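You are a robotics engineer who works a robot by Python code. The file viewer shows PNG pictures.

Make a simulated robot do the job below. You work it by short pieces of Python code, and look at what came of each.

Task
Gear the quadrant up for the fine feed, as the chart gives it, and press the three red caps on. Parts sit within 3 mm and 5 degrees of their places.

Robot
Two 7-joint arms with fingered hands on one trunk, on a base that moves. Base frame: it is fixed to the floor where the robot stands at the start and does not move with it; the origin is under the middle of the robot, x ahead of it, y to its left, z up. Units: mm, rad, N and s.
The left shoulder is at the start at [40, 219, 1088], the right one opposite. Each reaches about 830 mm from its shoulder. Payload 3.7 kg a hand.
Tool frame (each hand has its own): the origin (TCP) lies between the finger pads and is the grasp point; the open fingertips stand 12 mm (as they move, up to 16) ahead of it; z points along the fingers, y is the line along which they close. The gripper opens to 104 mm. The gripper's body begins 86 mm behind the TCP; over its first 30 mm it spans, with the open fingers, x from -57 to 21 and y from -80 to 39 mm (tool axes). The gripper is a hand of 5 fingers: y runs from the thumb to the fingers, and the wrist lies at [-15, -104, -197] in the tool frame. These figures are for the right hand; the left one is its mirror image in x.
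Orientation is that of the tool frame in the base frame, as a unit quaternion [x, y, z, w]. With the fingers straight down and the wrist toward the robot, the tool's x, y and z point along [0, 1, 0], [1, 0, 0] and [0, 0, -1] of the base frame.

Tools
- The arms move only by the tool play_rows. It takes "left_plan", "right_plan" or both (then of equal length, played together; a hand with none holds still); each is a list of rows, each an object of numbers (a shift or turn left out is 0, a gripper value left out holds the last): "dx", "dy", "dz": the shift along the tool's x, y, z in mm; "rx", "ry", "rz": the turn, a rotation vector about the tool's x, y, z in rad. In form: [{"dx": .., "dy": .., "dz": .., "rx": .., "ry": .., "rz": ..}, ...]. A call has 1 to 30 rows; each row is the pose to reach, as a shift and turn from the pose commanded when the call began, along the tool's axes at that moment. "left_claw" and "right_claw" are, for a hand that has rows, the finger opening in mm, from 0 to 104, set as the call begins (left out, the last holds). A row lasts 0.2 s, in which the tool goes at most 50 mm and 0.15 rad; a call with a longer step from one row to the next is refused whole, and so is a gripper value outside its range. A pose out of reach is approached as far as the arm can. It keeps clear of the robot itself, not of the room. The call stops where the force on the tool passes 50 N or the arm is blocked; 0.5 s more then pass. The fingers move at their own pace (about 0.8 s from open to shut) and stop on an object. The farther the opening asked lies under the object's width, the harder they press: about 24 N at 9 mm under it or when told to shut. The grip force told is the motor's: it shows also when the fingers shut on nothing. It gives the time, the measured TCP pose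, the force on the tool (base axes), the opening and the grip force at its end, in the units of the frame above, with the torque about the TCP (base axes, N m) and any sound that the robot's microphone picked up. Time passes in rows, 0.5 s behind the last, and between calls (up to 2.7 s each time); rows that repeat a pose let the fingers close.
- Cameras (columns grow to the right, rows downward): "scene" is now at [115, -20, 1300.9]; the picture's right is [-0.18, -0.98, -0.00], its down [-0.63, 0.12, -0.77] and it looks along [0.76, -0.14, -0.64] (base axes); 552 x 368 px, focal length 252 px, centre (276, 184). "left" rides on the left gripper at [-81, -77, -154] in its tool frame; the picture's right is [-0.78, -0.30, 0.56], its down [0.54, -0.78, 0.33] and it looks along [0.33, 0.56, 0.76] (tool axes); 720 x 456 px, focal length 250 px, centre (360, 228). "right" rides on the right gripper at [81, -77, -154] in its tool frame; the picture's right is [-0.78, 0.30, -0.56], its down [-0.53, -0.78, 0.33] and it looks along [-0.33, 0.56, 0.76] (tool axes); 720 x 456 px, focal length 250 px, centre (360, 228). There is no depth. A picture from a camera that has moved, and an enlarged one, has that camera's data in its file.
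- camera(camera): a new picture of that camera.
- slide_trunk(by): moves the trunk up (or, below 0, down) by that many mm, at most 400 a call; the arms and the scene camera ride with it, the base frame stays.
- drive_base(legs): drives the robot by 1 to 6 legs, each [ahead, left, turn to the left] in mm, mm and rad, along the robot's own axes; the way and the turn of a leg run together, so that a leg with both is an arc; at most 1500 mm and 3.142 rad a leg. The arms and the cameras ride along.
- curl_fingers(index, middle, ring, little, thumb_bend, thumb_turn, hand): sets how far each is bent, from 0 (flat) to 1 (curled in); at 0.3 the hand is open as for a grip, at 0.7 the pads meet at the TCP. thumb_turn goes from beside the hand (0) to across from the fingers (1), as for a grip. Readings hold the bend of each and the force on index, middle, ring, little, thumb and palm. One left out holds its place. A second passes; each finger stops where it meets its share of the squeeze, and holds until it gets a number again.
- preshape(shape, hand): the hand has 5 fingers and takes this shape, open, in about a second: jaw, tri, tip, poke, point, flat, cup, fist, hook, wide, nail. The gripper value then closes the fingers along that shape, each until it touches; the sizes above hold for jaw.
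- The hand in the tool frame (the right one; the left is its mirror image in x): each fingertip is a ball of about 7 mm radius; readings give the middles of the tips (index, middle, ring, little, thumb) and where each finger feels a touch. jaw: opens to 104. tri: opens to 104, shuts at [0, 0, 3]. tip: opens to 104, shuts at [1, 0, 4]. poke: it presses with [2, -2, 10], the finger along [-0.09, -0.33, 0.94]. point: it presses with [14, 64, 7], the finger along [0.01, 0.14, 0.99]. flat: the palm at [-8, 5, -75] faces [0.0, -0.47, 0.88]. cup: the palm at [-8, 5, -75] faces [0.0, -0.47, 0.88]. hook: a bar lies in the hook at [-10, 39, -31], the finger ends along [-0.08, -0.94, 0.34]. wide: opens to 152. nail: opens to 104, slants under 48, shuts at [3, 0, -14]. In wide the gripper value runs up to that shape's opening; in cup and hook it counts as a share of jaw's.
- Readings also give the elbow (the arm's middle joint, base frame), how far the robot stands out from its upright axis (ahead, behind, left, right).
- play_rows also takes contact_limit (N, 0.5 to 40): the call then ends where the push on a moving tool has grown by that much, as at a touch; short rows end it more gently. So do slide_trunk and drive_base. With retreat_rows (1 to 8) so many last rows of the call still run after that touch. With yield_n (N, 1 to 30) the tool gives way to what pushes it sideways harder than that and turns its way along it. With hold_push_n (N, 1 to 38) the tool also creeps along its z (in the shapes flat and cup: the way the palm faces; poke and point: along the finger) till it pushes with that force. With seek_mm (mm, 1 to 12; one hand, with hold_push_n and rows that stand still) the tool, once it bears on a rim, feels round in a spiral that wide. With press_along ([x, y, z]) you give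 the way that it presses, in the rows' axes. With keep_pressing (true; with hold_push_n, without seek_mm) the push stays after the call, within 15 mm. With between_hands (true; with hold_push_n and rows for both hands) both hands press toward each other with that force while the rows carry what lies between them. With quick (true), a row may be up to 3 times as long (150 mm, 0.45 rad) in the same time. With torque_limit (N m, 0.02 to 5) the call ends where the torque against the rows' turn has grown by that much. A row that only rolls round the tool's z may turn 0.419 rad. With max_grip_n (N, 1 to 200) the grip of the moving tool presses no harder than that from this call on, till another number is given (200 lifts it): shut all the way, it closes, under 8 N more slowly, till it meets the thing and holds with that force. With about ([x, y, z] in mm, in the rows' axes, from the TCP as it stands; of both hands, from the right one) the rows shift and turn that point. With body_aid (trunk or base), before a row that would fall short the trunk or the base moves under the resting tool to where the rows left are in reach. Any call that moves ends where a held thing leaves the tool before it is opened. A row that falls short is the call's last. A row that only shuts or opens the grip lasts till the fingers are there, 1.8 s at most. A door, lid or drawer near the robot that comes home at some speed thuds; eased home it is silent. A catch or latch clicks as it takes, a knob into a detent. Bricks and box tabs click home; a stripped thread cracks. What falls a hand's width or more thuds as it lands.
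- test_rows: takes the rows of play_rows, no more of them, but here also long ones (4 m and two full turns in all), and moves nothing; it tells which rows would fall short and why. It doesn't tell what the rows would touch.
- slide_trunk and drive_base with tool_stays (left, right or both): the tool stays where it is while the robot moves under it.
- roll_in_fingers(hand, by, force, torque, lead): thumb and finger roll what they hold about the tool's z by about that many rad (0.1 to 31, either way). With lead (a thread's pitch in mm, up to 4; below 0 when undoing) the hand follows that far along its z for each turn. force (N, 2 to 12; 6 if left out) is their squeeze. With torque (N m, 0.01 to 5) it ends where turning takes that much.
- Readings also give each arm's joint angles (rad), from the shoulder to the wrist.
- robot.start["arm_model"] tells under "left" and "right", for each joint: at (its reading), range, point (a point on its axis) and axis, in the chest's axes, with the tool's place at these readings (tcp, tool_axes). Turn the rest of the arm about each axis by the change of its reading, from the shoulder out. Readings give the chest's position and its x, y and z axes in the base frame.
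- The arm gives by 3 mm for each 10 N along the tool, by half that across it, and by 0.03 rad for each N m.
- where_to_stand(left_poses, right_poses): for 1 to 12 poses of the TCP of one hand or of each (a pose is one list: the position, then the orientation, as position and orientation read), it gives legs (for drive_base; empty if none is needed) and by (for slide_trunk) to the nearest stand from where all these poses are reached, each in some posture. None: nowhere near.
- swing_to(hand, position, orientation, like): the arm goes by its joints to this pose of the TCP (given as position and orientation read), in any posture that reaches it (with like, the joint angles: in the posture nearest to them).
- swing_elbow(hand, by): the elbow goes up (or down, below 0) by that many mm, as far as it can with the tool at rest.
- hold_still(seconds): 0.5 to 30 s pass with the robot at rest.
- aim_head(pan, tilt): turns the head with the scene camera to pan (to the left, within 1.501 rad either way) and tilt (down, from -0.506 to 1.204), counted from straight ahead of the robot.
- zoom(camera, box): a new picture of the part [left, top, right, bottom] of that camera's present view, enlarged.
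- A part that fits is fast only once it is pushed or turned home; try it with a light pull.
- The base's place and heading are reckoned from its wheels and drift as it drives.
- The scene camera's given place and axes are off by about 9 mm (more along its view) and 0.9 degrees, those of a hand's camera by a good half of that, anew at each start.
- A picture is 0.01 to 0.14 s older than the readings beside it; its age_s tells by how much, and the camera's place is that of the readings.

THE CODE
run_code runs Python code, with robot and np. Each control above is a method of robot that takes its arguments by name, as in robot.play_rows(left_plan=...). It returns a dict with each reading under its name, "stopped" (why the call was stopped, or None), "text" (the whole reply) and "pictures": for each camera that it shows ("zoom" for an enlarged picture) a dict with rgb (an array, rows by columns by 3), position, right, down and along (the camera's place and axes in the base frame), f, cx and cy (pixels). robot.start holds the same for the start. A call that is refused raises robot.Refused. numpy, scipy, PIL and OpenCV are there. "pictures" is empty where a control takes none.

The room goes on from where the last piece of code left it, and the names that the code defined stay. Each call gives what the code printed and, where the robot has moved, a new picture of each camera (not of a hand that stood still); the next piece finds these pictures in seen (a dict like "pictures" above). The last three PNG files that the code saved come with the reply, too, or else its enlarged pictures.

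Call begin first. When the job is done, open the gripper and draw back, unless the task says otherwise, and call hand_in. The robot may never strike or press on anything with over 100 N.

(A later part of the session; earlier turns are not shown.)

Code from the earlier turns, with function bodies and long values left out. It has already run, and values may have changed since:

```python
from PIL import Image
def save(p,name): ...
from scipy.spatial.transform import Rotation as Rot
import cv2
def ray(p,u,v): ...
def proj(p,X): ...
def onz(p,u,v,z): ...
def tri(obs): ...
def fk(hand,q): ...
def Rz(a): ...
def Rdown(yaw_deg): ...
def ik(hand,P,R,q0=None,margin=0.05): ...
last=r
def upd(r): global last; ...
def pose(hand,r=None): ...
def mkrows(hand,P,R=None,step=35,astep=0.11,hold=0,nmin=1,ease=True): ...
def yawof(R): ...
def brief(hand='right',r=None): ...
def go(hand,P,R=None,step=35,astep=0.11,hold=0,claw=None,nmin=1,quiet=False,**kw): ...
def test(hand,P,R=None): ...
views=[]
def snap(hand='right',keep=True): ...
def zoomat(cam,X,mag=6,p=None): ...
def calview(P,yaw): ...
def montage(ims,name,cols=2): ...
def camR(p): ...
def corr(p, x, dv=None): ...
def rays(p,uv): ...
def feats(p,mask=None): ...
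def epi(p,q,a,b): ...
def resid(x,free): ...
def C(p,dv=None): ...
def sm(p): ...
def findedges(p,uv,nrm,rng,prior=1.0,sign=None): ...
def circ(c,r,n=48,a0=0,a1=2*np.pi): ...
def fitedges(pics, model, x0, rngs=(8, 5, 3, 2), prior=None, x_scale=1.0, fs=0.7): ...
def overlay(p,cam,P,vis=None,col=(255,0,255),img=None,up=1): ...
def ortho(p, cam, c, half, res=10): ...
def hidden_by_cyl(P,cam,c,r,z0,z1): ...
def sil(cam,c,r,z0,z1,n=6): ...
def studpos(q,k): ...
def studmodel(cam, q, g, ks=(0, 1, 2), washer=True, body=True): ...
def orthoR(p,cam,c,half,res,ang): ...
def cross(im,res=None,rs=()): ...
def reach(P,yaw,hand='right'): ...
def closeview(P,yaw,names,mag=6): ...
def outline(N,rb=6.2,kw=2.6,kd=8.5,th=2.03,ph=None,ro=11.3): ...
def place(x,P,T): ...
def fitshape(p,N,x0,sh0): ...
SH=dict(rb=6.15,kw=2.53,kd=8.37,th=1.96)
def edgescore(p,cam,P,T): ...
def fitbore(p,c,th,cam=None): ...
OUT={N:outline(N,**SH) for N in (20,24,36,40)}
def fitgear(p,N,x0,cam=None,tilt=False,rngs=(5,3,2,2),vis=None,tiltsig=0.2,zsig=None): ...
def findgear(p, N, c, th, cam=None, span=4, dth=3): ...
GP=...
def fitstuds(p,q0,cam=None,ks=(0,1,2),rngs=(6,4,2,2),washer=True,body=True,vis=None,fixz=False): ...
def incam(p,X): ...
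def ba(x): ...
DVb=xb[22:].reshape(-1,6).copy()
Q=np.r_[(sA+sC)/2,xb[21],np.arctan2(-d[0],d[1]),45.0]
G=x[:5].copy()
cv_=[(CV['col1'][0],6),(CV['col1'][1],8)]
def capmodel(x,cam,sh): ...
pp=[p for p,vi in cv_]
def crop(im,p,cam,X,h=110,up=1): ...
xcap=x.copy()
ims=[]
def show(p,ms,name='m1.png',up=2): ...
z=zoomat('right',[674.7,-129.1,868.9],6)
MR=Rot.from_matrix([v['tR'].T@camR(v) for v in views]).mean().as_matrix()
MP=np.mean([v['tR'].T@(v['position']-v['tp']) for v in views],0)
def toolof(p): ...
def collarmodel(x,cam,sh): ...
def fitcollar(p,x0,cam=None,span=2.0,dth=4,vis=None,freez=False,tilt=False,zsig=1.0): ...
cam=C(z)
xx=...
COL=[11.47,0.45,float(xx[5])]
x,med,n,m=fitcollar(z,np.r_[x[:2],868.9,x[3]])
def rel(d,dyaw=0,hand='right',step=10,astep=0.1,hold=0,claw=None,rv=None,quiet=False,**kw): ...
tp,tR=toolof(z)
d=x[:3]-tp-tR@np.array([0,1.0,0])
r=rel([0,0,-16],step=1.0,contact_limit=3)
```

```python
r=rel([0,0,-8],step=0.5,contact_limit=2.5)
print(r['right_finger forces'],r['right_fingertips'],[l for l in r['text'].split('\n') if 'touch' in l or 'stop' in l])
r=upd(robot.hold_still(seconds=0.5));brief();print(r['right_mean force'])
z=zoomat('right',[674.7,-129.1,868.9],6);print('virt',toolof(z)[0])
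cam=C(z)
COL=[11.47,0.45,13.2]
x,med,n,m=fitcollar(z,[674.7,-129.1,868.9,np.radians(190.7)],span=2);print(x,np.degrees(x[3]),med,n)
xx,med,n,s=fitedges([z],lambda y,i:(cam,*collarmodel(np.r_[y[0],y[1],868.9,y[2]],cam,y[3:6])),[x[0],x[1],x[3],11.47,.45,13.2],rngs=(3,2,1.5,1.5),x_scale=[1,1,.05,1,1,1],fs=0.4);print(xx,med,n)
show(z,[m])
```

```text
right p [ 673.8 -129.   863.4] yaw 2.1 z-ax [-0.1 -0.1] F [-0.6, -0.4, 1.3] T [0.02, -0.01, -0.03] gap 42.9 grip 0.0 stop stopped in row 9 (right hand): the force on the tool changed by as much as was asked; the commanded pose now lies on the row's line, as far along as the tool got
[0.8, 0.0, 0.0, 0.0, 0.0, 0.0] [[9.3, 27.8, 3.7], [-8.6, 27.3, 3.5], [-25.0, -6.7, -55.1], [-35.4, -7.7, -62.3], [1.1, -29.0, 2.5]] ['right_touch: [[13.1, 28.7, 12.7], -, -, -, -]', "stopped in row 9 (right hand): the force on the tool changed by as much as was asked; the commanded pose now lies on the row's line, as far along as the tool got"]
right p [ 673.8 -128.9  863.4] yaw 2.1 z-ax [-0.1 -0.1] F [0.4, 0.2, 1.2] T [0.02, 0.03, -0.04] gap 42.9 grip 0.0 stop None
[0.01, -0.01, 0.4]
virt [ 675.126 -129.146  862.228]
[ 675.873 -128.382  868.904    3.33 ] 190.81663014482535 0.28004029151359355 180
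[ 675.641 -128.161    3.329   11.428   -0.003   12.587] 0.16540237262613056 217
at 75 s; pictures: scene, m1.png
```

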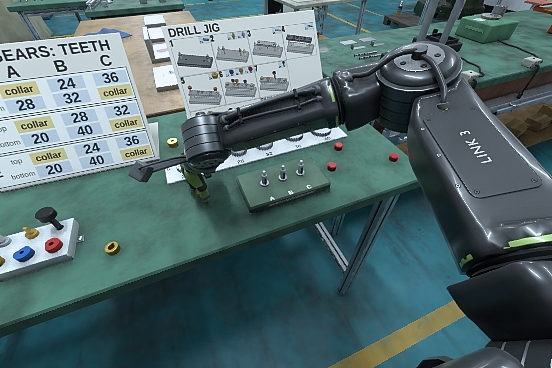

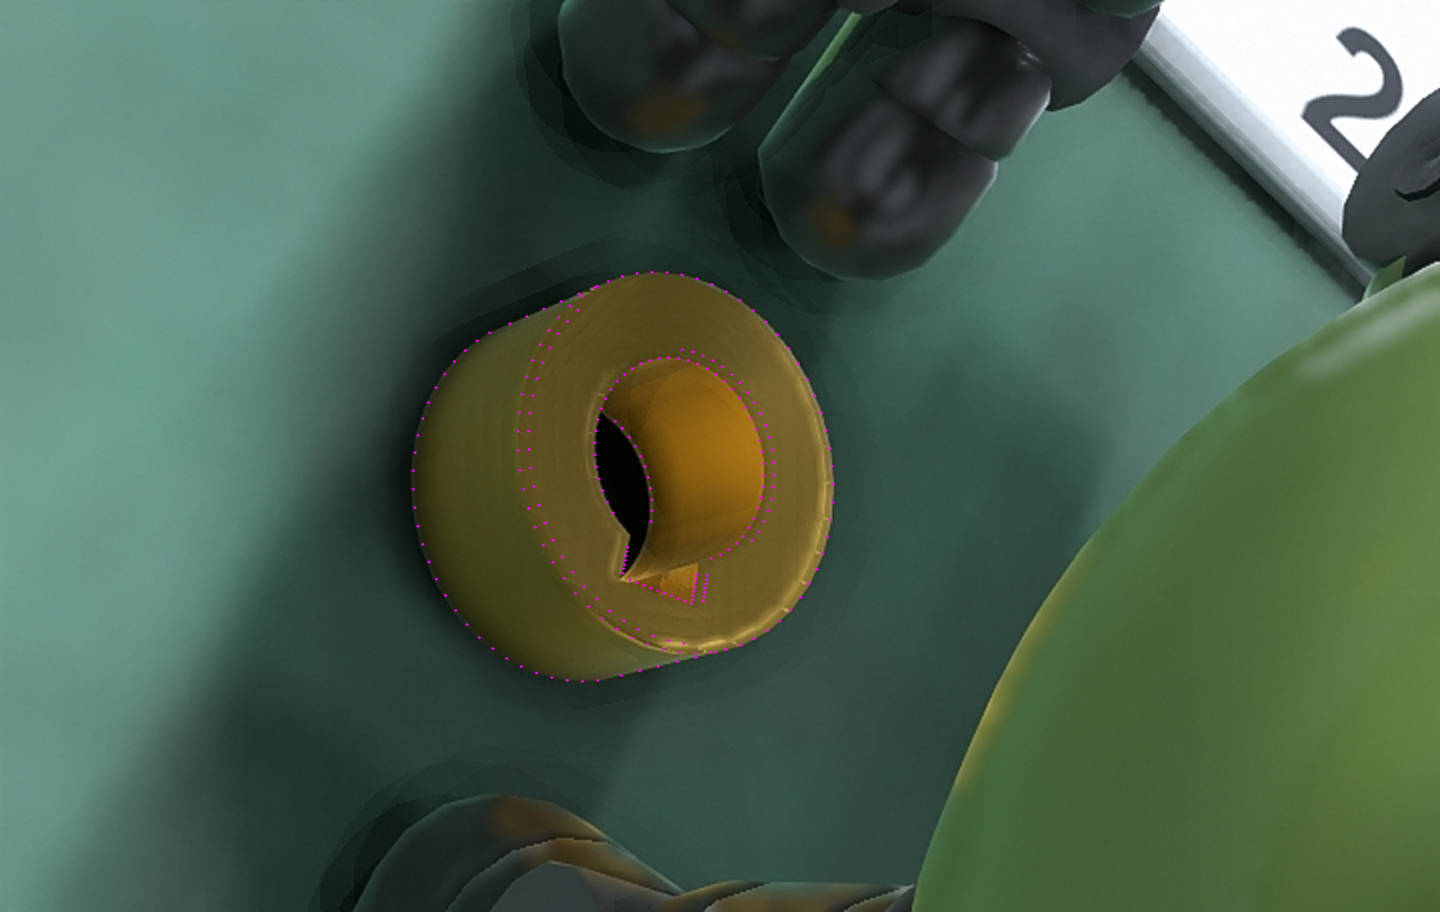

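```python
r=rel([0,0,1.3],hold=1)
r=upd(robot.play_rows(right_plan=[{}]*3,right_claw=0,max_grip_n=10));brief();print(r['right_finger forces'],r['right_fingertips'],r['right_touch'] if 'right_touch' in r else '')
z0=zoomat('right',[674.7,-129.1,868.9],6)
r=rel([0,0,25],step=6,hold=2);print(r['right_finger forces'],r['right_fingertips'])
z1=zoomat('right',[674.7,-129.1,868.9+25],6)
montage([z0['rgb'],z1['rgb']],'m1.png')
```

```text
right p [ 674.9 -129.1  862. ] yaw 2.1 z-ax [-0.2 -0. ] F [0.2, -0.5, 0.6] T [0.01, 0.0, 0.02] gap 42.9 grip 0.2 stop None
right p [ 674.8 -128.9  862.2] yaw 2.1 z-ax [-0.2 -0. ] F [0.5, 0.1, -0.4] T [-0.01, 0.01, -0.04] gap 14.2 grip 9.7 stop None
[4.7, 5.1, 0.0, 0.0, 9.2, 0.0] [[9.2, 10.6, 4.4], [-9.0, 11.9, 3.7], [-25.2, -8.0, -62.9], [-35.8, -7.2, -68.8], [-0.2, -19.8, 3.3]] [[5.8, 7.1, 4.1], [-7.6, 7.1, 4.5], None, None, [0.3, -12.4, 3.6]]
right p [ 674.7 -130.5  887. ] yaw 1.9 z-ax [-0.1  0.1] F [0.0, -0.3, 0.2] T [0.01, -0.02, -0.03] gap 14.9 grip 10.0 stop None
   meanF [-0.41, 0.16, 0.12]
[5.0, 5.5, 0.0, 0.1, 9.3, 0.1] [[9.2, 10.6, 4.4], [-9.0, 11.9, 3.7], [-24.4, -4.9, -65.2], [-36.9, -6.0, -69.5], [-0.2, -19.8, 3.3]]
at 80 s; pictures: scene, right, m1.png
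```

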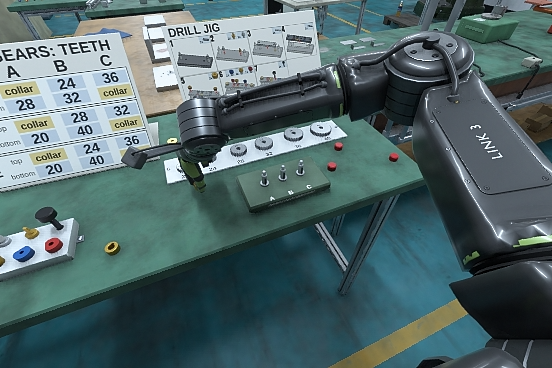

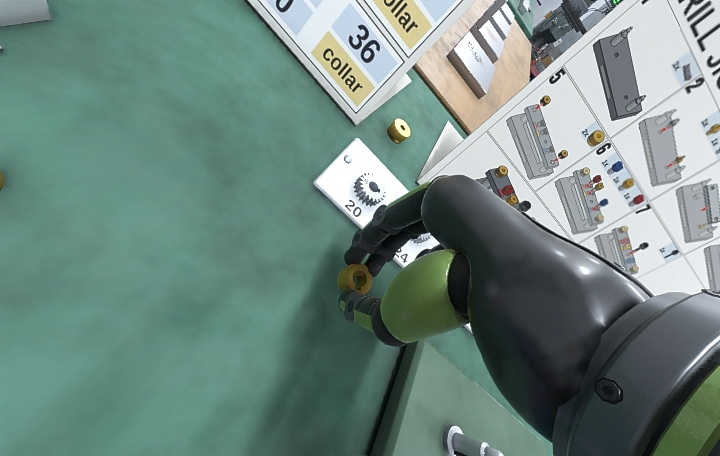

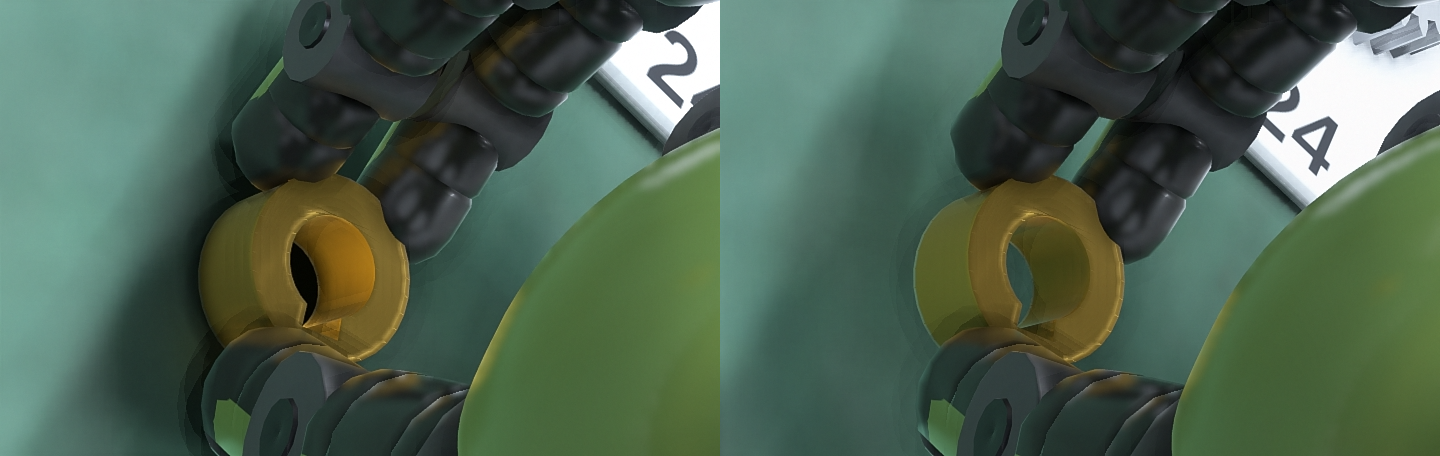

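```python
from matplotlib.path import Path
```

```text
Traceback (most recent call last):
  File "code32", line 2, in <module>
    from matplotlib.path import Path
ModuleNotFoundError: No module named 'matplotlib'
at 80 s; pictures: none, as the robot has not moved
```

```python
def mkvis(p,polys):
    pl=[((np.array(q,float)-[p['cx'],p['cy']])/p['f']*1000).astype(np.float32) for q in polys]
    def vis(P,cam):
        uv=(proj(cam,P)-[cam['cx'],cam['cy']])/cam['f']*1000
        return np.array([all(cv2.pointPolygonTest(q,(float(a),float(b)),False)<0 for q in pl) for a,b in uv])
    return vis
def Rof(x): return (Rot.from_rotvec([x[4],x[5],0]).as_matrix() if len(x)>4 else np.eye(3))@Rz(x[3])
def intool(p,x):
    tp,tR=toolof(p);return tR.T@(x[:3]-tp),tR.T@Rof(x)
def fromtool(p,h):
    tp,tR=toolof(p);R=tR@h[1];n=R[:,2];ax=np.cross([0,0,1],n);s_=np.linalg.norm(ax);rv=ax/max(s_,1e-9)*np.arcsin(s_)
    M=Rot.from_rotvec(rv).as_matrix().T@R
    return np.r_[tp+tR@h[0],np.arctan2(M[1,0],M[0,0])%(2*np.pi),rv[:2]]
def pr(nm,x,med=None,n=None): print(nm,x[:3].round(2),'ang %.2f'%(np.degrees(x[3])%360),'tilt',np.degrees(x[4:]).round(2),'' if med is None else 'med %.2f n %d'%(med,n))
visH=mkvis(z0,[[(215,150),(250,198),(290,188),(340,183),(360,150),(400,100),(300,0)],[(352,178),(375,200),(383,232),(403,255),(430,275),(500,200),(500,100),(380,130)],[(195,400),(210,350),(240,325),(290,323),(320,335),(365,358),(480,385),(480,456),(190,456)]])
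COL=[11.45,0.4,13.0]
x0,med,n,m0=fitcollar(z0,[672,-129,869.4,np.radians(190.7)],span=3,vis=visH);pr('on table',x0,med,n)
x0t,med,n,_=fitcollar(z0,x0,span=0.3,vis=visH,tilt=True);pr('on table tilt',x0t,med,n)
h=intool(z0,x0);print(h[0])
x1,med,n,m1=fitcollar(z1,fromtool(z1,h),span=0.6,vis=visH,tilt=True);pr('lifted',x1,med,n);print(intool(z1,x1)[0])
x1f,med,n,_=fitcollar(z1,x1,span=0.3,vis=visH,tilt=True,freez=True,zsig=5);pr('lifted free z',x1f,med,n)
montage([crop(show(z0,[m0],None,3),z0,m0[0],x0[:3],120,3),crop(show(z1,[m1],None,3),z1,m1[0],x1[:3],120,3)],'m1.png')
```

```text
on table [ 671.09 -128.83  869.4 ] ang 190.27 tilt [] med 0.33 n 127
on table tilt [ 671.07 -128.83  869.41] ang 189.58 tilt [0.59 1.11] med 0.41 n 137
[ 0.171 -2.127 -5.79 ]
lifted [ 671.85 -129.39  893.14] ang 189.08 tilt [ 0.99 -0.01] med 0.27 n 134
[-0.117 -2.08  -5.79 ]
lifted free z [ 671.5  -129.06  893.78] ang 189.15 tilt [ 1.3  -0.16] med 0.33 n 134
at 80 s; pictures: m1.png
```

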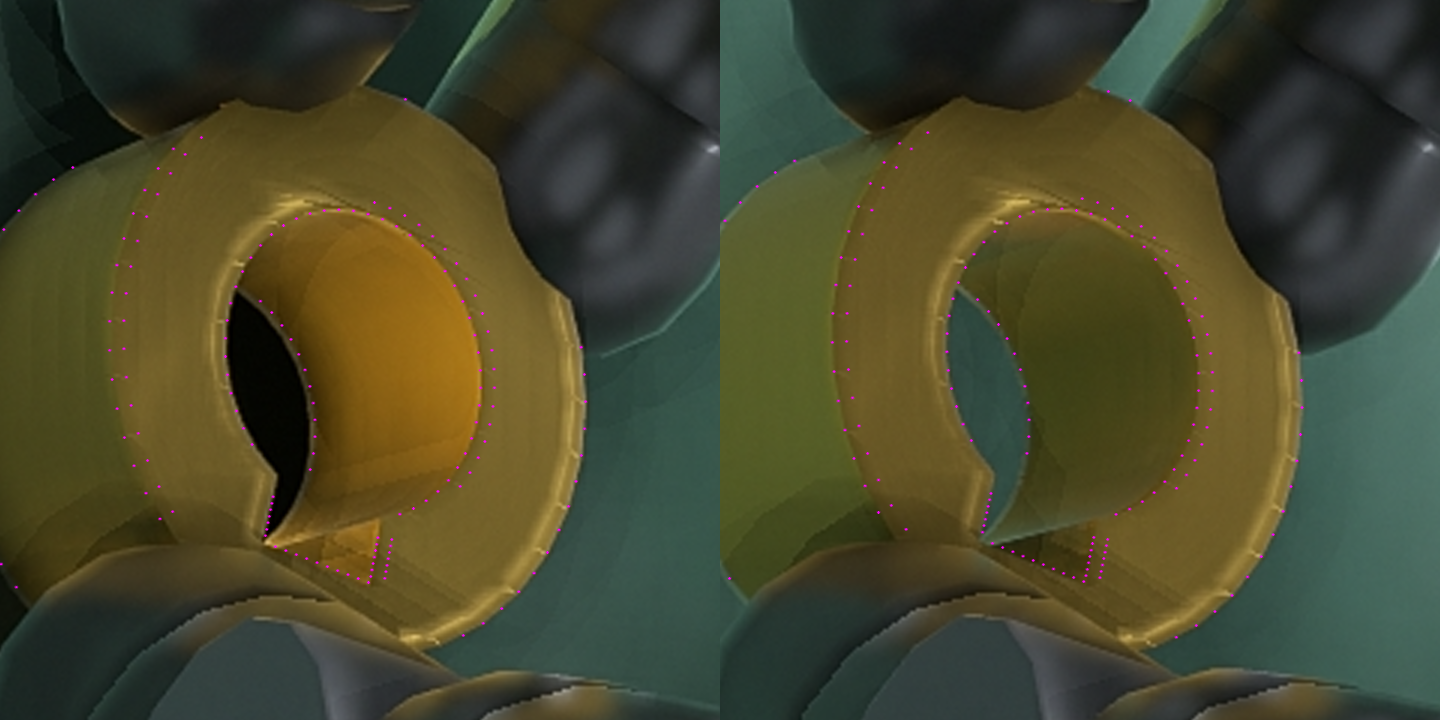

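```python
H_=intool(z1,np.r_[x1[:4],0,0]);H_=(H_[0]+[0,0,-0.3],H_[1]);HT=13.0
KEY=lambda q:(q[3]+np.pi)%(2*np.pi)
def aim(k,gap,h,ht,q=None):
    # tool pose that puts the part's underside 'gap' mm above the top of stud k with the keyway on the key
    q=Q if q is None else q
    Rp=Rz(KEY(q));tR=Rp@h[1].T;c=studpos(q,k)+[0,0,gap+ht]
    return c-tR@h[0],tR
P,R=aim(2,12,H_,HT);print(P,yawof(R))
rel([0,0,80],step=25)
go('right',P+[0,0,25],R)
go('right',P,R,step=12,hold=2)
upd(robot.hold_still(seconds=0.5))
pf=snap(keep=False)
zs=zoomat('right',studpos(Q,1)+[0,-8,-8],3,pf)
zh=zoomat('right',fromtool(pf,H_)[:3]+[0,0,-15],6,pf)
cam=C(zs);m=(cam,*studmodel(cam,Q,G))
show(zs,[m]);Image.fromarray(zh['rgb']).save('m2.png')
```

```text
[ 594.113 -350.688  938.611] -15.54521792011973
right p [ 674.2 -128.4  968.1] yaw 1.9 z-ax [-0.1  0.1] F [0.8, -0.4, -0.9] T [-0.01, 0.0, -0.01] gap 14.9 grip 9.4 stop None
right p [ 592.8 -353.3  962.8] yaw -15.3 z-ax [0.3 0. ] F [1.0, 0.6, -2.1] T [-0.01, 0.0, -0.02] gap 15.0 grip 10.1 stop None
right p [ 594.  -349.8  938.6] yaw -15.8 z-ax [ 0.1 -0.1] F [-0.1, -0.5, -0.5] T [0.01, -0.04, 0.02] gap 15.0 grip 9.9 stop None
at 84 s; pictures: scene, right, m1.png, m2.png
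```

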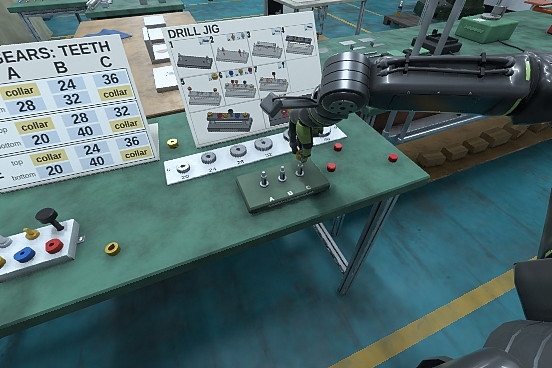

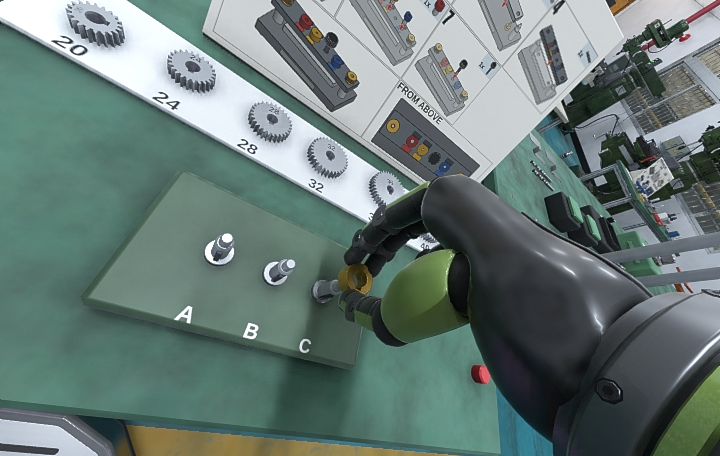

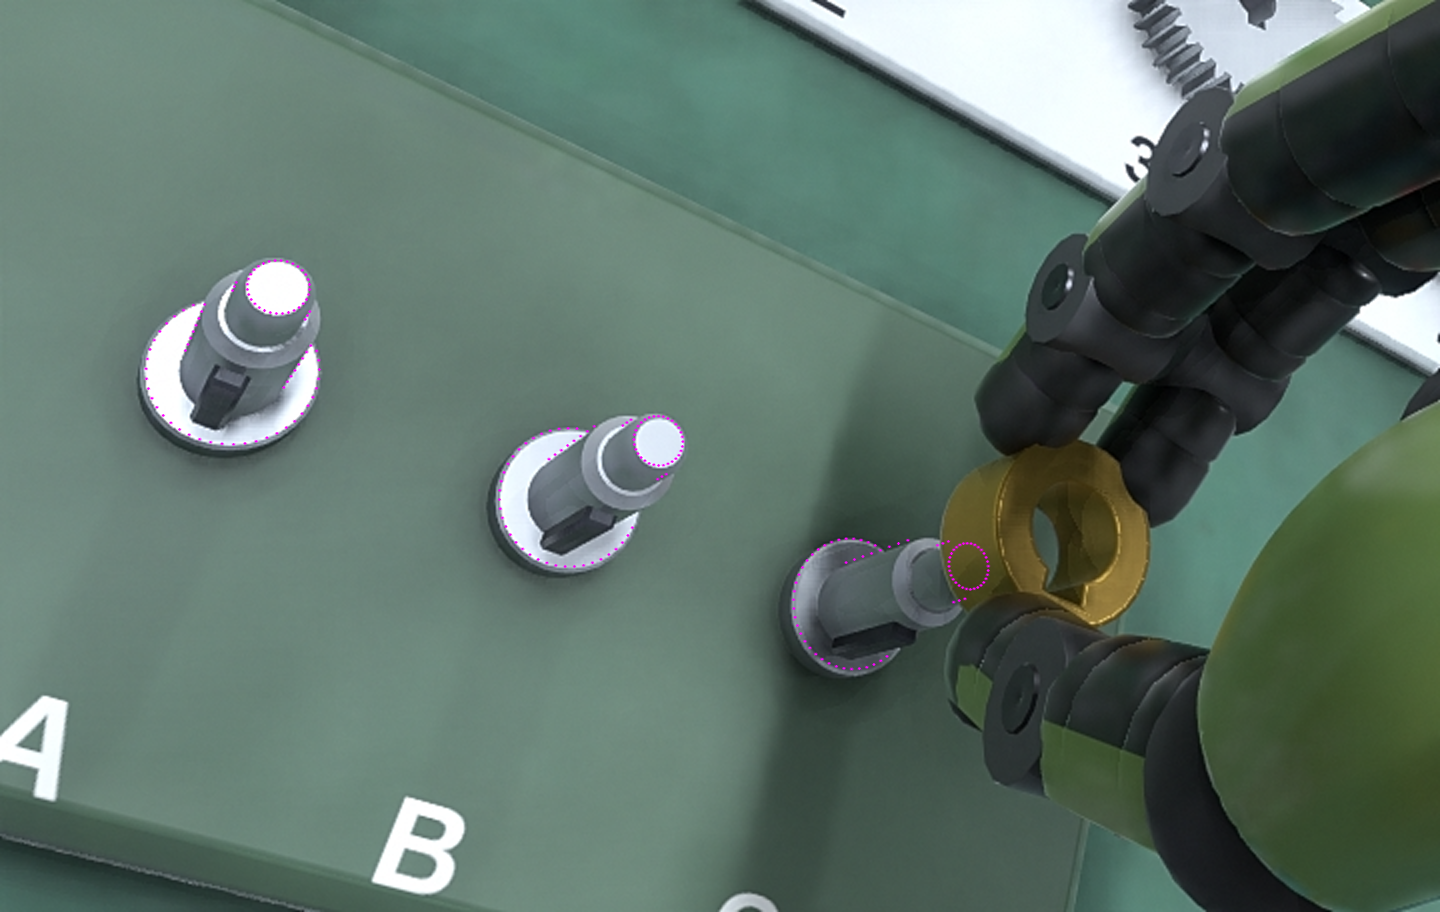

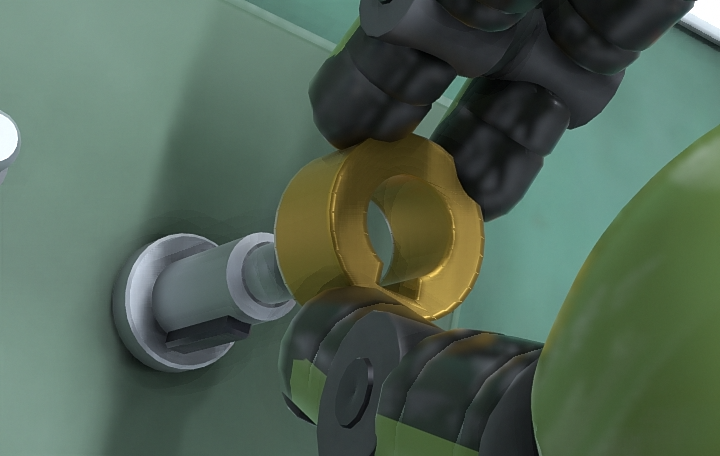

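```python
def hidden_by_part(P,cam,x,r,ht): return hidden_by_cyl(P,cam,x[:3],r+0.8,x[2]-ht-0.5,x[2]+0.5)
def studfit(zs,xp,r,ht,extra=None,washer=True,body=True,q0=None):
    cam=C(zs);q=(Q if q0 is None else q0)[:4].copy()
    def vis(P,cam):
        v=visH(P,cam)
        if xp is not None: v&=~hidden_by_part(P,cam,xp,r,ht)
        if extra is not None: v&=extra(P,cam)
        return v
    P,T,V=studmodel(cam,np.r_[q,45],G,washer=washer,body=body);V&=vis(P,cam)
    b=max((edgescore(zs,cam,P[V]+[dx,dy,0],T[V]),dx,dy) for dx in np.arange(-3,3.1,.25) for dy in np.arange(-3,3.1,.25))
    q[0]+=b[1];q[1]+=b[2]
    x,med,n,m=fitstuds(zs,q,rngs=(3,2,2,1.5),vis=vis,washer=washer,body=body)
    return np.r_[x,45.],med,n,m
def report(xp,ht,q,k):
    bot=xp[:3]-Rof(xp)[:,2]*ht;c=studpos(q,k)
    da=(np.degrees(xp[3]-KEY(q))+180)%360-180
    print('offset of underside from stud',(bot-c).round(2),'angle err %.2f'%da,'tilt',np.degrees(xp[4:]).round(2))
    return bot-c,da
xp,med,n,mh=fitcollar(zh,fromtool(zh,H_),span=0.6,dth=3,vis=visH,tilt=True);pr('part',xp,med,n);print(intool(zh,xp)[0])
q,med,n,ms=studfit(zs,xp,11.5,HT);print(q,med,n)
off,da=report(xp,HT,q,2)
cam=C(zs)
for nm,r_,z0_ in [('shoulder outer',5.97,-11.3),('shoulder top',4.6,-9.5)]:
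    def mdl(x,i):
        Ps=[];Ts=[]
        for k in (0,1):
            c=studpos(q,k);d=cam['position']-c;a=np.arctan2(d[1],d[0]);P,T=circ(c+[0,0,x[0]],x[1],30,a-1.3,a+1.3);Ps.append(P);Ts.append(T)
        P=np.concatenate(Ps);return cam,P,np.concatenate(Ts),np.ones(len(P),bool)
    print(nm,fitedges([zs],mdl,[z0_,r_],rngs=(2,2,1.5))[:3])
cam=C(zh);P,T,V=studmodel(cam,q,G,ks=(2,))
for dz,r_ in [(-11.3,5.97),(-9.5,4.6)]:
    P=np.r_[P,circ(studpos(q,2)+[0,0,dz],r_)[0]]
show(zh,[mh,(cam,P,None,None)])
```

```text
part [ 591.84 -349.53  946.28] ang 171.62 tilt [ 0.64 -0.71] med 0.34 n 127
[-0.181 -2.237 -6.093]
[ 598.259 -305.641  920.708   -0.148   45.   ] 0.17486069648114091 201
offset of underside from stud [ 0.39  0.77 12.58] angle err 0.11 tilt [ 0.64 -0.71]
shoulder outer (array([-11.059,   5.996]), 0.14261189664423132, 58)
shoulder top (array([-9.53 ,  4.546]), 0.1480808894847598, 58)
at 84 s; pictures: m1.png
```

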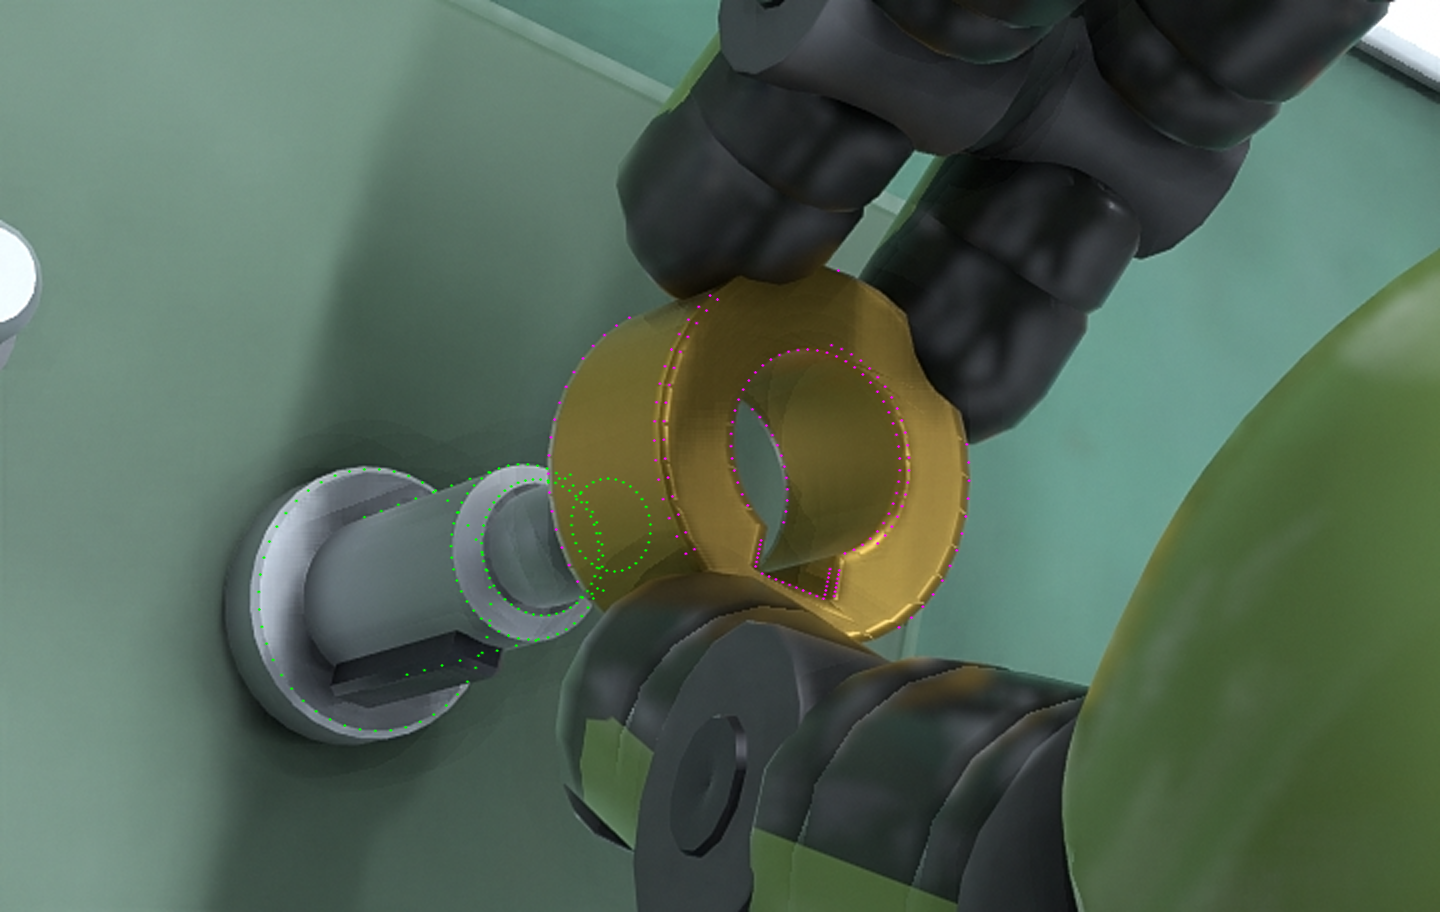

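```python
_sm0=studmodel
def studmodel(cam,q,g,ks=(0,1,2),washer=True,body=True,_f=_sm0):
    wk=washer if isinstance(washer,(tuple,list)) else (ks if washer else ())
    bk=body if isinstance(body,(tuple,list)) else (ks if body else ())
    Ps,Ts,Vs=[],[],[]
    for k in ks:
        P,T,V=_f(cam,q,g,(k,),k in wk,k in bk);Ps.append(P);Ts.append(T);Vs.append(V)
        c=studpos(q,k)
        for dz,r_ in [(-11.05,5.99),(-9.53,4.55)]:
            P,T=circ(c+[0,0,dz],r_,40);Ps.append(P);Ts.append(T)
            d=cam['position']-c;d/=np.linalg.norm(d);f=(P-c)[:,:2]@d[:2]/r_
            Vs.append(~hidden_by_cyl(P,cam,c,4.3,c[2]-9.5,c[2])&(f+d[2]>0.3))
    return np.concatenate(Ps),np.concatenate(Ts),np.concatenate(Vs)
CUR=dict(N=0,r=11.5,ht=13.0,washer=True,body=True,extra=None)
def measure(k,showit=True,freez=False):
    global H_,zs,zh,xp,q
    upd(robot.hold_still(seconds=0.5))
    pf=snap(keep=False);x0=fromtool(pf,H_)
    zs=zoomat('right',studpos(Q,1)+[0,0,-5],3,pf)
    zh=zoomat('right',x0[:3]+[0,0,-6],6 if CUR['r']<22 else 4.5,pf)
    if CUR['N']==0: xp,med,n,mh=fitcollar(zh,x0,span=0.9,dth=3,vis=visH,tilt=True,freez=freez)
    elif CUR['N']>0: xp,med,n,mh=fitgear(zh,CUR['N'],x0,tilt=True,vis=visH,rngs=(5,3,2,2,1.5))
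    else: xp,med,n,mh=fitcap(zh,x0,vis=visH)
    pr('part',xp,med,n);H_=intool(zh,xp);print('  in tool',H_[0].round(2),'ang %.2f'%np.degrees(np.arctan2(H_[1][1,0],H_[1][0,0])))
    q,med,n,ms=studfit(zs,xp,CUR['r'],CUR['ht'],CUR['extra'],CUR['washer'],CUR['body']);print('studs',q[:3].round(2),np.degrees(q[3]).round(2),round(med,2),n,' meanF',last.get('right_mean force'),'fing',last['right_finger forces'])
    if showit: montage([show(zh,[mh],None,1),show(zs,[ms],None,1)],'m1.png')
    return report(xp,CUR['ht'],q,k)
r=rel([-off[0],-off[1],-9],hold=1,step=4)
off,da=measure(2)
r=rel([-off[0],-off[1],-off[2]-7],step=1.5,contact_limit=4)
off,da=measure(2)
```

```text
right p [ 592.7 -350.4  930. ] yaw -15.8 z-ax [0. 0.] F [0.3, -0.5, -1.1] T [-0.05, -0.08, -0.02] gap 15.0 grip 10.2 stop None
part [ 591.22 -351.07  935.53] ang 171.19 tilt [ 0.64 -0.47] med 0.38 n 134
  in tool [-0.21 -2.19 -6.09] ang -97.05
studs [ 598.26 -305.98  919.31] -8.57 0.13 312  meanF [0.06, 0.29, 0.28] fing [4.7, 5.7, 0.0, 0.1, 9.3, 0.1]
offset of underside from stud [-0.22 -0.45  3.22] angle err -0.24 tilt [ 0.64 -0.47]
right p [ 594.1 -350.1  920.5] yaw -15.8 z-ax [ 0.1 -0.1] F [0.2, -0.1, 0.0] T [0.01, -0.01, -0.01] gap 15.0 grip 9.7 stop None
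part [ 593.6  -350.08  927.98] ang 172.23 tilt [ 1.7  -0.83] med 0.34 n 148
  in tool [-0.31 -2.13 -6.09] ang -98.04
studs [ 599.38 -305.95  921.52] -8.53 0.17 297  meanF [-0.07, 0.05, -0.46] fing [4.7, 5.7, 0.0, 0.1, 9.2, 0.0]
offset of underside from stud [ 1.09  0.76 -6.54] angle err 0.76 tilt [ 1.7  -0.83]
at 88 s; pictures: scene, right, m1.png
```

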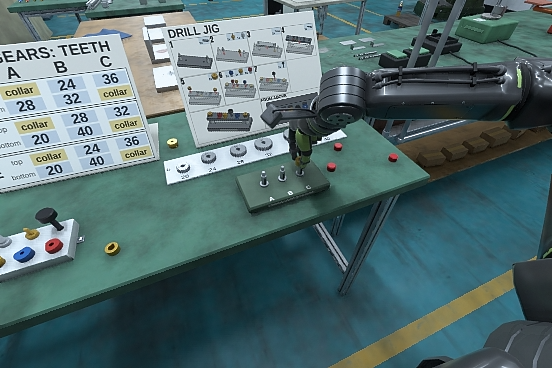

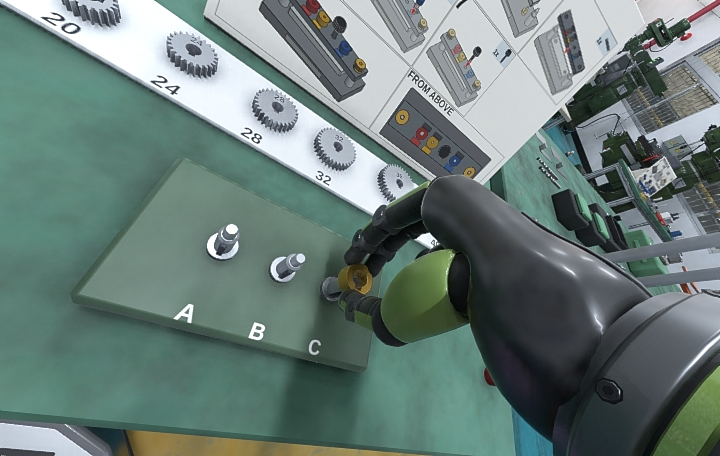

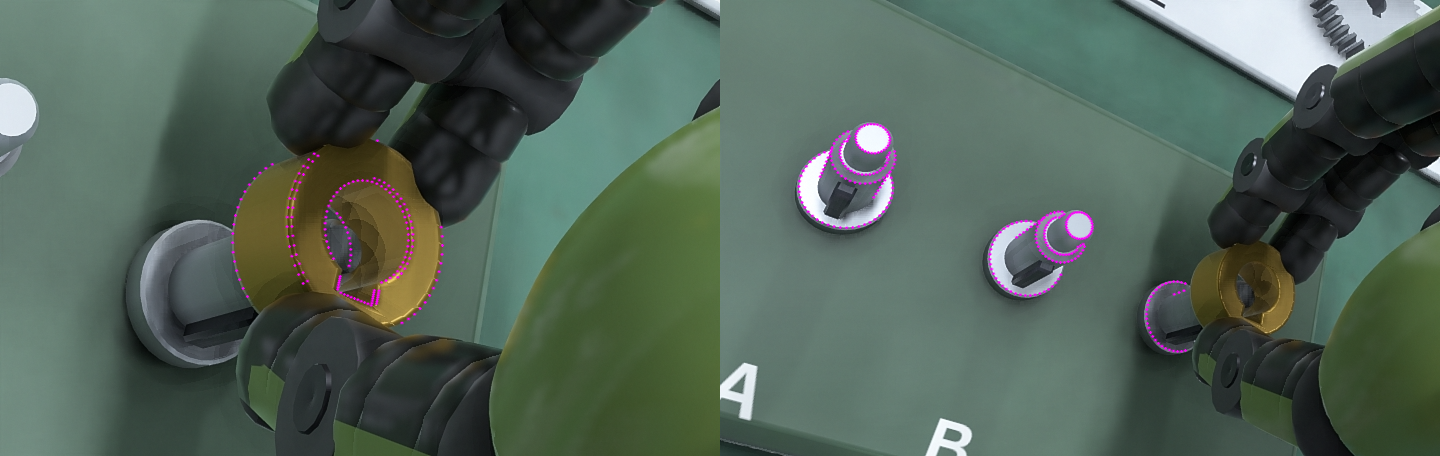

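```python
r=rel([-0.9,-0.5,-1.5],step=0.7,hold=1)
off,da=measure(2)
r=rel([-off[0]*0.7,-off[1]*0.7,-4.5],step=0.5,contact_limit=5)
off,da=measure(2)
```

```text
right p [ 594.1 -350.3  919.4] yaw -15.8 z-ax [ 0.1 -0.1] F [-0.3, 0.6, -0.7] T [0.02, 0.0, -0.03] gap 15.0 grip 10.4 stop None
part [ 591.61 -349.88  924.77] ang 171.47 tilt [ 0.98 -0.22] med 0.34 n 140
  in tool [-0.24 -2.23 -6.09] ang -97.36
studs [ 598.46 -304.78  919.97] -8.6 0.16 295  meanF [0.12, -0.16, -0.32] fing [4.8, 6.8, 0.0, 0.0, 10.1, 0.0]
offset of underside from stud [-0.07 -0.39 -8.19] angle err 0.07 tilt [ 0.98 -0.22]
right p [ 593.8 -350.6  914.4] yaw -15.8 z-ax [ 0.1 -0.1] F [0.4, -0.4, 0.4] T [0.04, -0.01, 0.02] gap 15.1 grip 10.0 stop None
part [ 591.28 -350.72  920.13] ang 171.66 tilt [ 1.39 -0.28] med 0.37 n 139
  in tool [-0.26 -2.28 -6.09] ang -97.45
studs [ 598.43 -306.26  919.84] -8.5 0.14 292  meanF [0.52, 0.25, -0.27] fing [5.1, 6.6, 0.0, 0.0, 9.9, 0.0]
offset of underside from stud [ -0.43   0.36 -12.7 ] angle err 0.17 tilt [ 1.39 -0.28]
at 92 s; pictures: scene, right, m1.png
```

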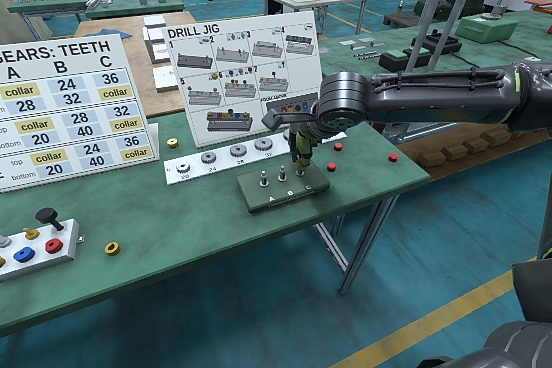

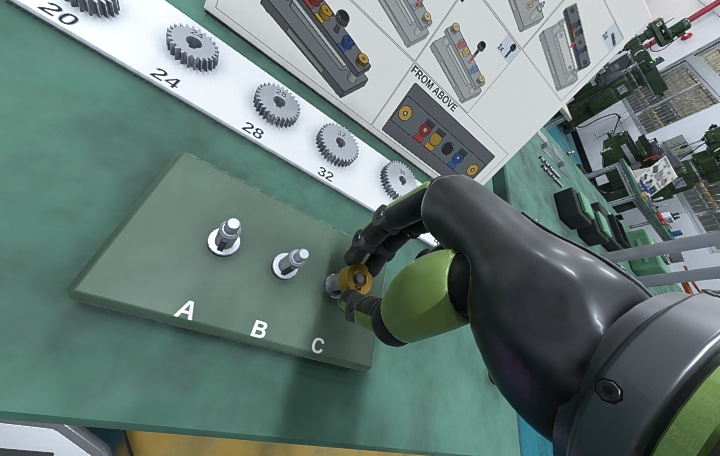

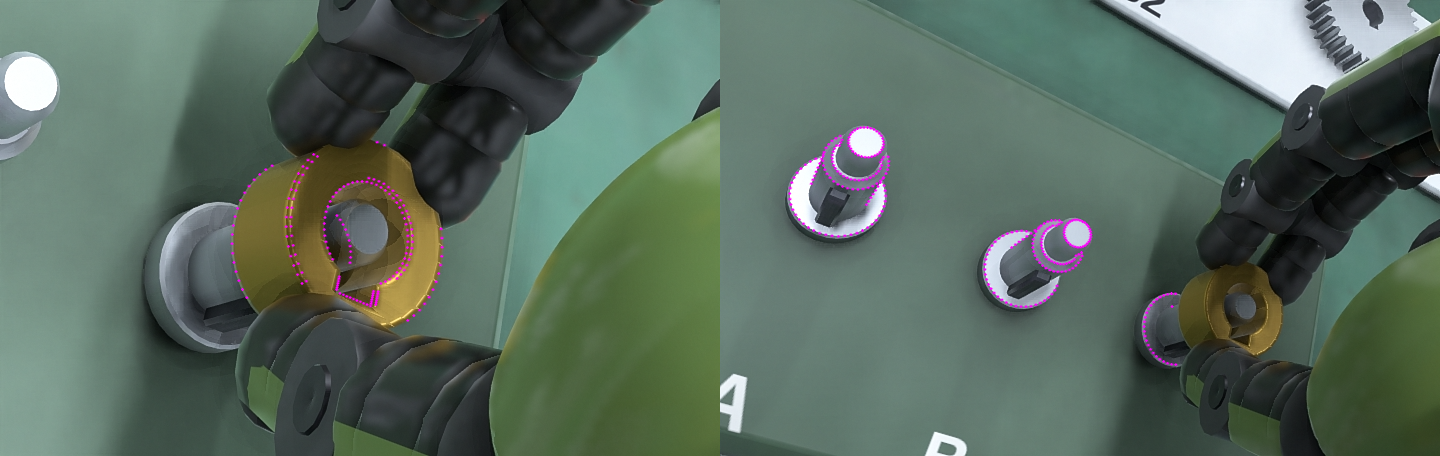

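```python
r=rel([0.15,-0.1,-23],step=1.0,contact_limit=5)
off,da=measure(2)
```

```text
right p [ 592.7 -350.6  892.5] yaw -15.8 z-ax [ 0.2 -0.1] F [1.4, 0.0, 4.5] T [0.02, 0.02, -0.01] gap 14.9 grip 10.0 stop None
part [ 591.7  -349.37  899.69] ang 171.20 tilt [1.22 0.02] med 0.38 n 111
  in tool [ 0.01 -2.02 -6.09] ang -97.06
studs [ 598.9  -305.    921.02] -8.64 0.2 325  meanF [0.86, 0.01, 3.05] fing [5.2, 6.8, 0.0, 0.1, 9.7, 0.0]
offset of underside from stud [ -0.44   0.4  -34.33] angle err -0.17 tilt [1.22 0.02]
at 98 s; pictures: scene, right, m1.png
```

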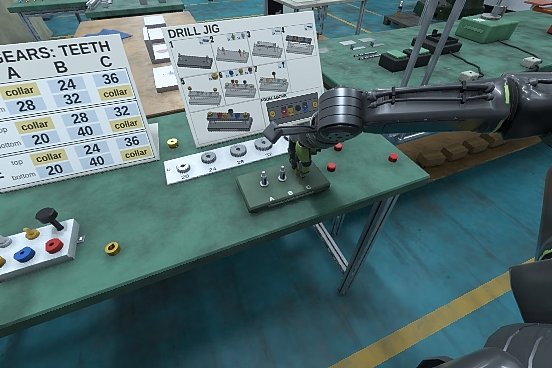

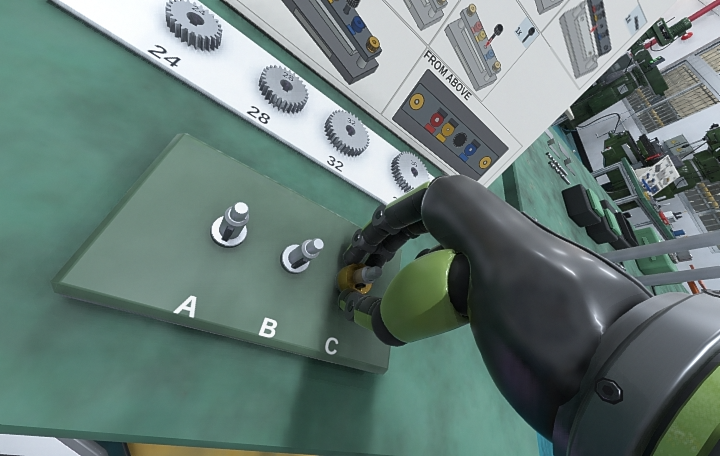

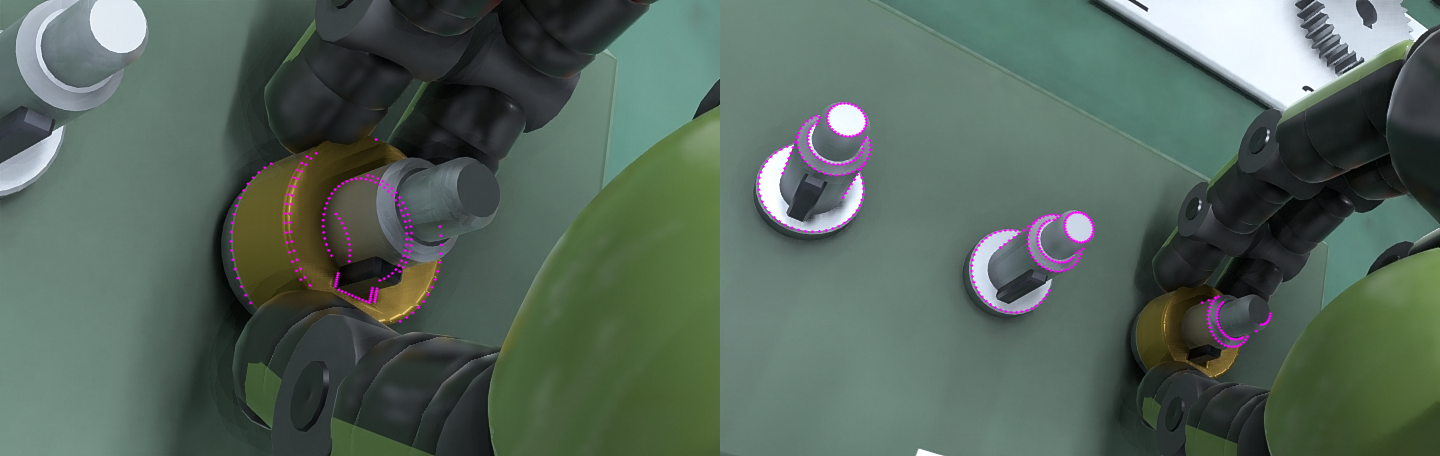

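```python
r=rel([0,0,0.6],hold=1,quiet=True)
r=upd(robot.play_rows(right_plan=[{}]*3,right_claw=38));brief()
r=rel([0,0,45],step=8,contact_limit=5)
r=rel([0,0,35],step=20)
go('right',[720,-170,975],Rdown(30),claw=48)
reach([775,-120,868],72)
go('right',[775,-120,950],Rdown(72))
go('right',[775,-120,900],Rdown(72),step=17,hold=2)
upd(robot.hold_still(seconds=0.5))
z=zoomat('right',GP[20][:3],5)
x=findgear(z,20,GP[20][:3],GP[20][3]-0.007);x,med,n,m=fitgear(z,20,x,rngs=(3,2,2));pr('g20',x,med,n);print(intool(z,x)[0],toolof(z)[0])
# thickness from the lower edge of the bore
cam=C(z);P0,T0,K=OUT[20]
d=cam['position']-x[:3];a=np.arctan2(d[1],d[0])+np.pi
sc=[(edgescore(z,cam,*circ(x[:3]-[0,0,h],6.15,16,a-0.6,a+0.6)),h) for h in np.arange(10,15,.1)];print(max(sc))
show(z,[m])
```

```text
right p [ 594.1 -351.5  890.8] yaw -15.8 z-ax [ 0.1 -0.1] F [0.5, 0.5, -0.1] T [0.01, -0.02, 0.01] gap 38.6 grip 0.0 stop None
right p [ 594.1 -351.4  937.6] yaw -15.8 z-ax [ 0.1 -0.1] F [-1.2, 0.8, -0.3] T [0.02, 0.01, 0.02] gap 38.6 grip 0.1 stop None
right p [ 593.  -351.3  969.8] yaw -15.8 z-ax [ 0.1 -0.1] F [-0.2, -0.7, -0.3] T [0.01, -0.01, -0.01] gap 38.2 grip 0.1 stop None
right p [ 721.5 -169.7  973.2] yaw 30.2 z-ax [-0.6 -0.3] F [0.4, 0.9, -0.1] T [-0.02, -0.04, -0.03] gap 46.7 grip 0.0 stop None
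[775, -120, 868] 72 every row is in reach
right p [ 776.5 -118.6  952.4] yaw 71.9 z-ax [0.2 0.5] F [0.1, 0.8, 0.3] T [0.0, 0.01, -0.01] gap 46.7 grip 0.1 stop None
right p [ 773.  -120.   899.6] yaw 72.1 z-ax [-0.  -0.1] F [0.2, -0.1, 0.0] T [0.0, 0.01, 0.0] gap 46.7 grip 0.0 stop None
g20 [ 774.11 -121.33  874.18] ang 273.53 tilt [] med 0.11 n 207
[-0.275  0.378 26.632] [ 773.714 -121.585  900.812]
(np.float32(4.2285266), np.float64(10.0))
at 109 s; pictures: scene, right, m1.png
```

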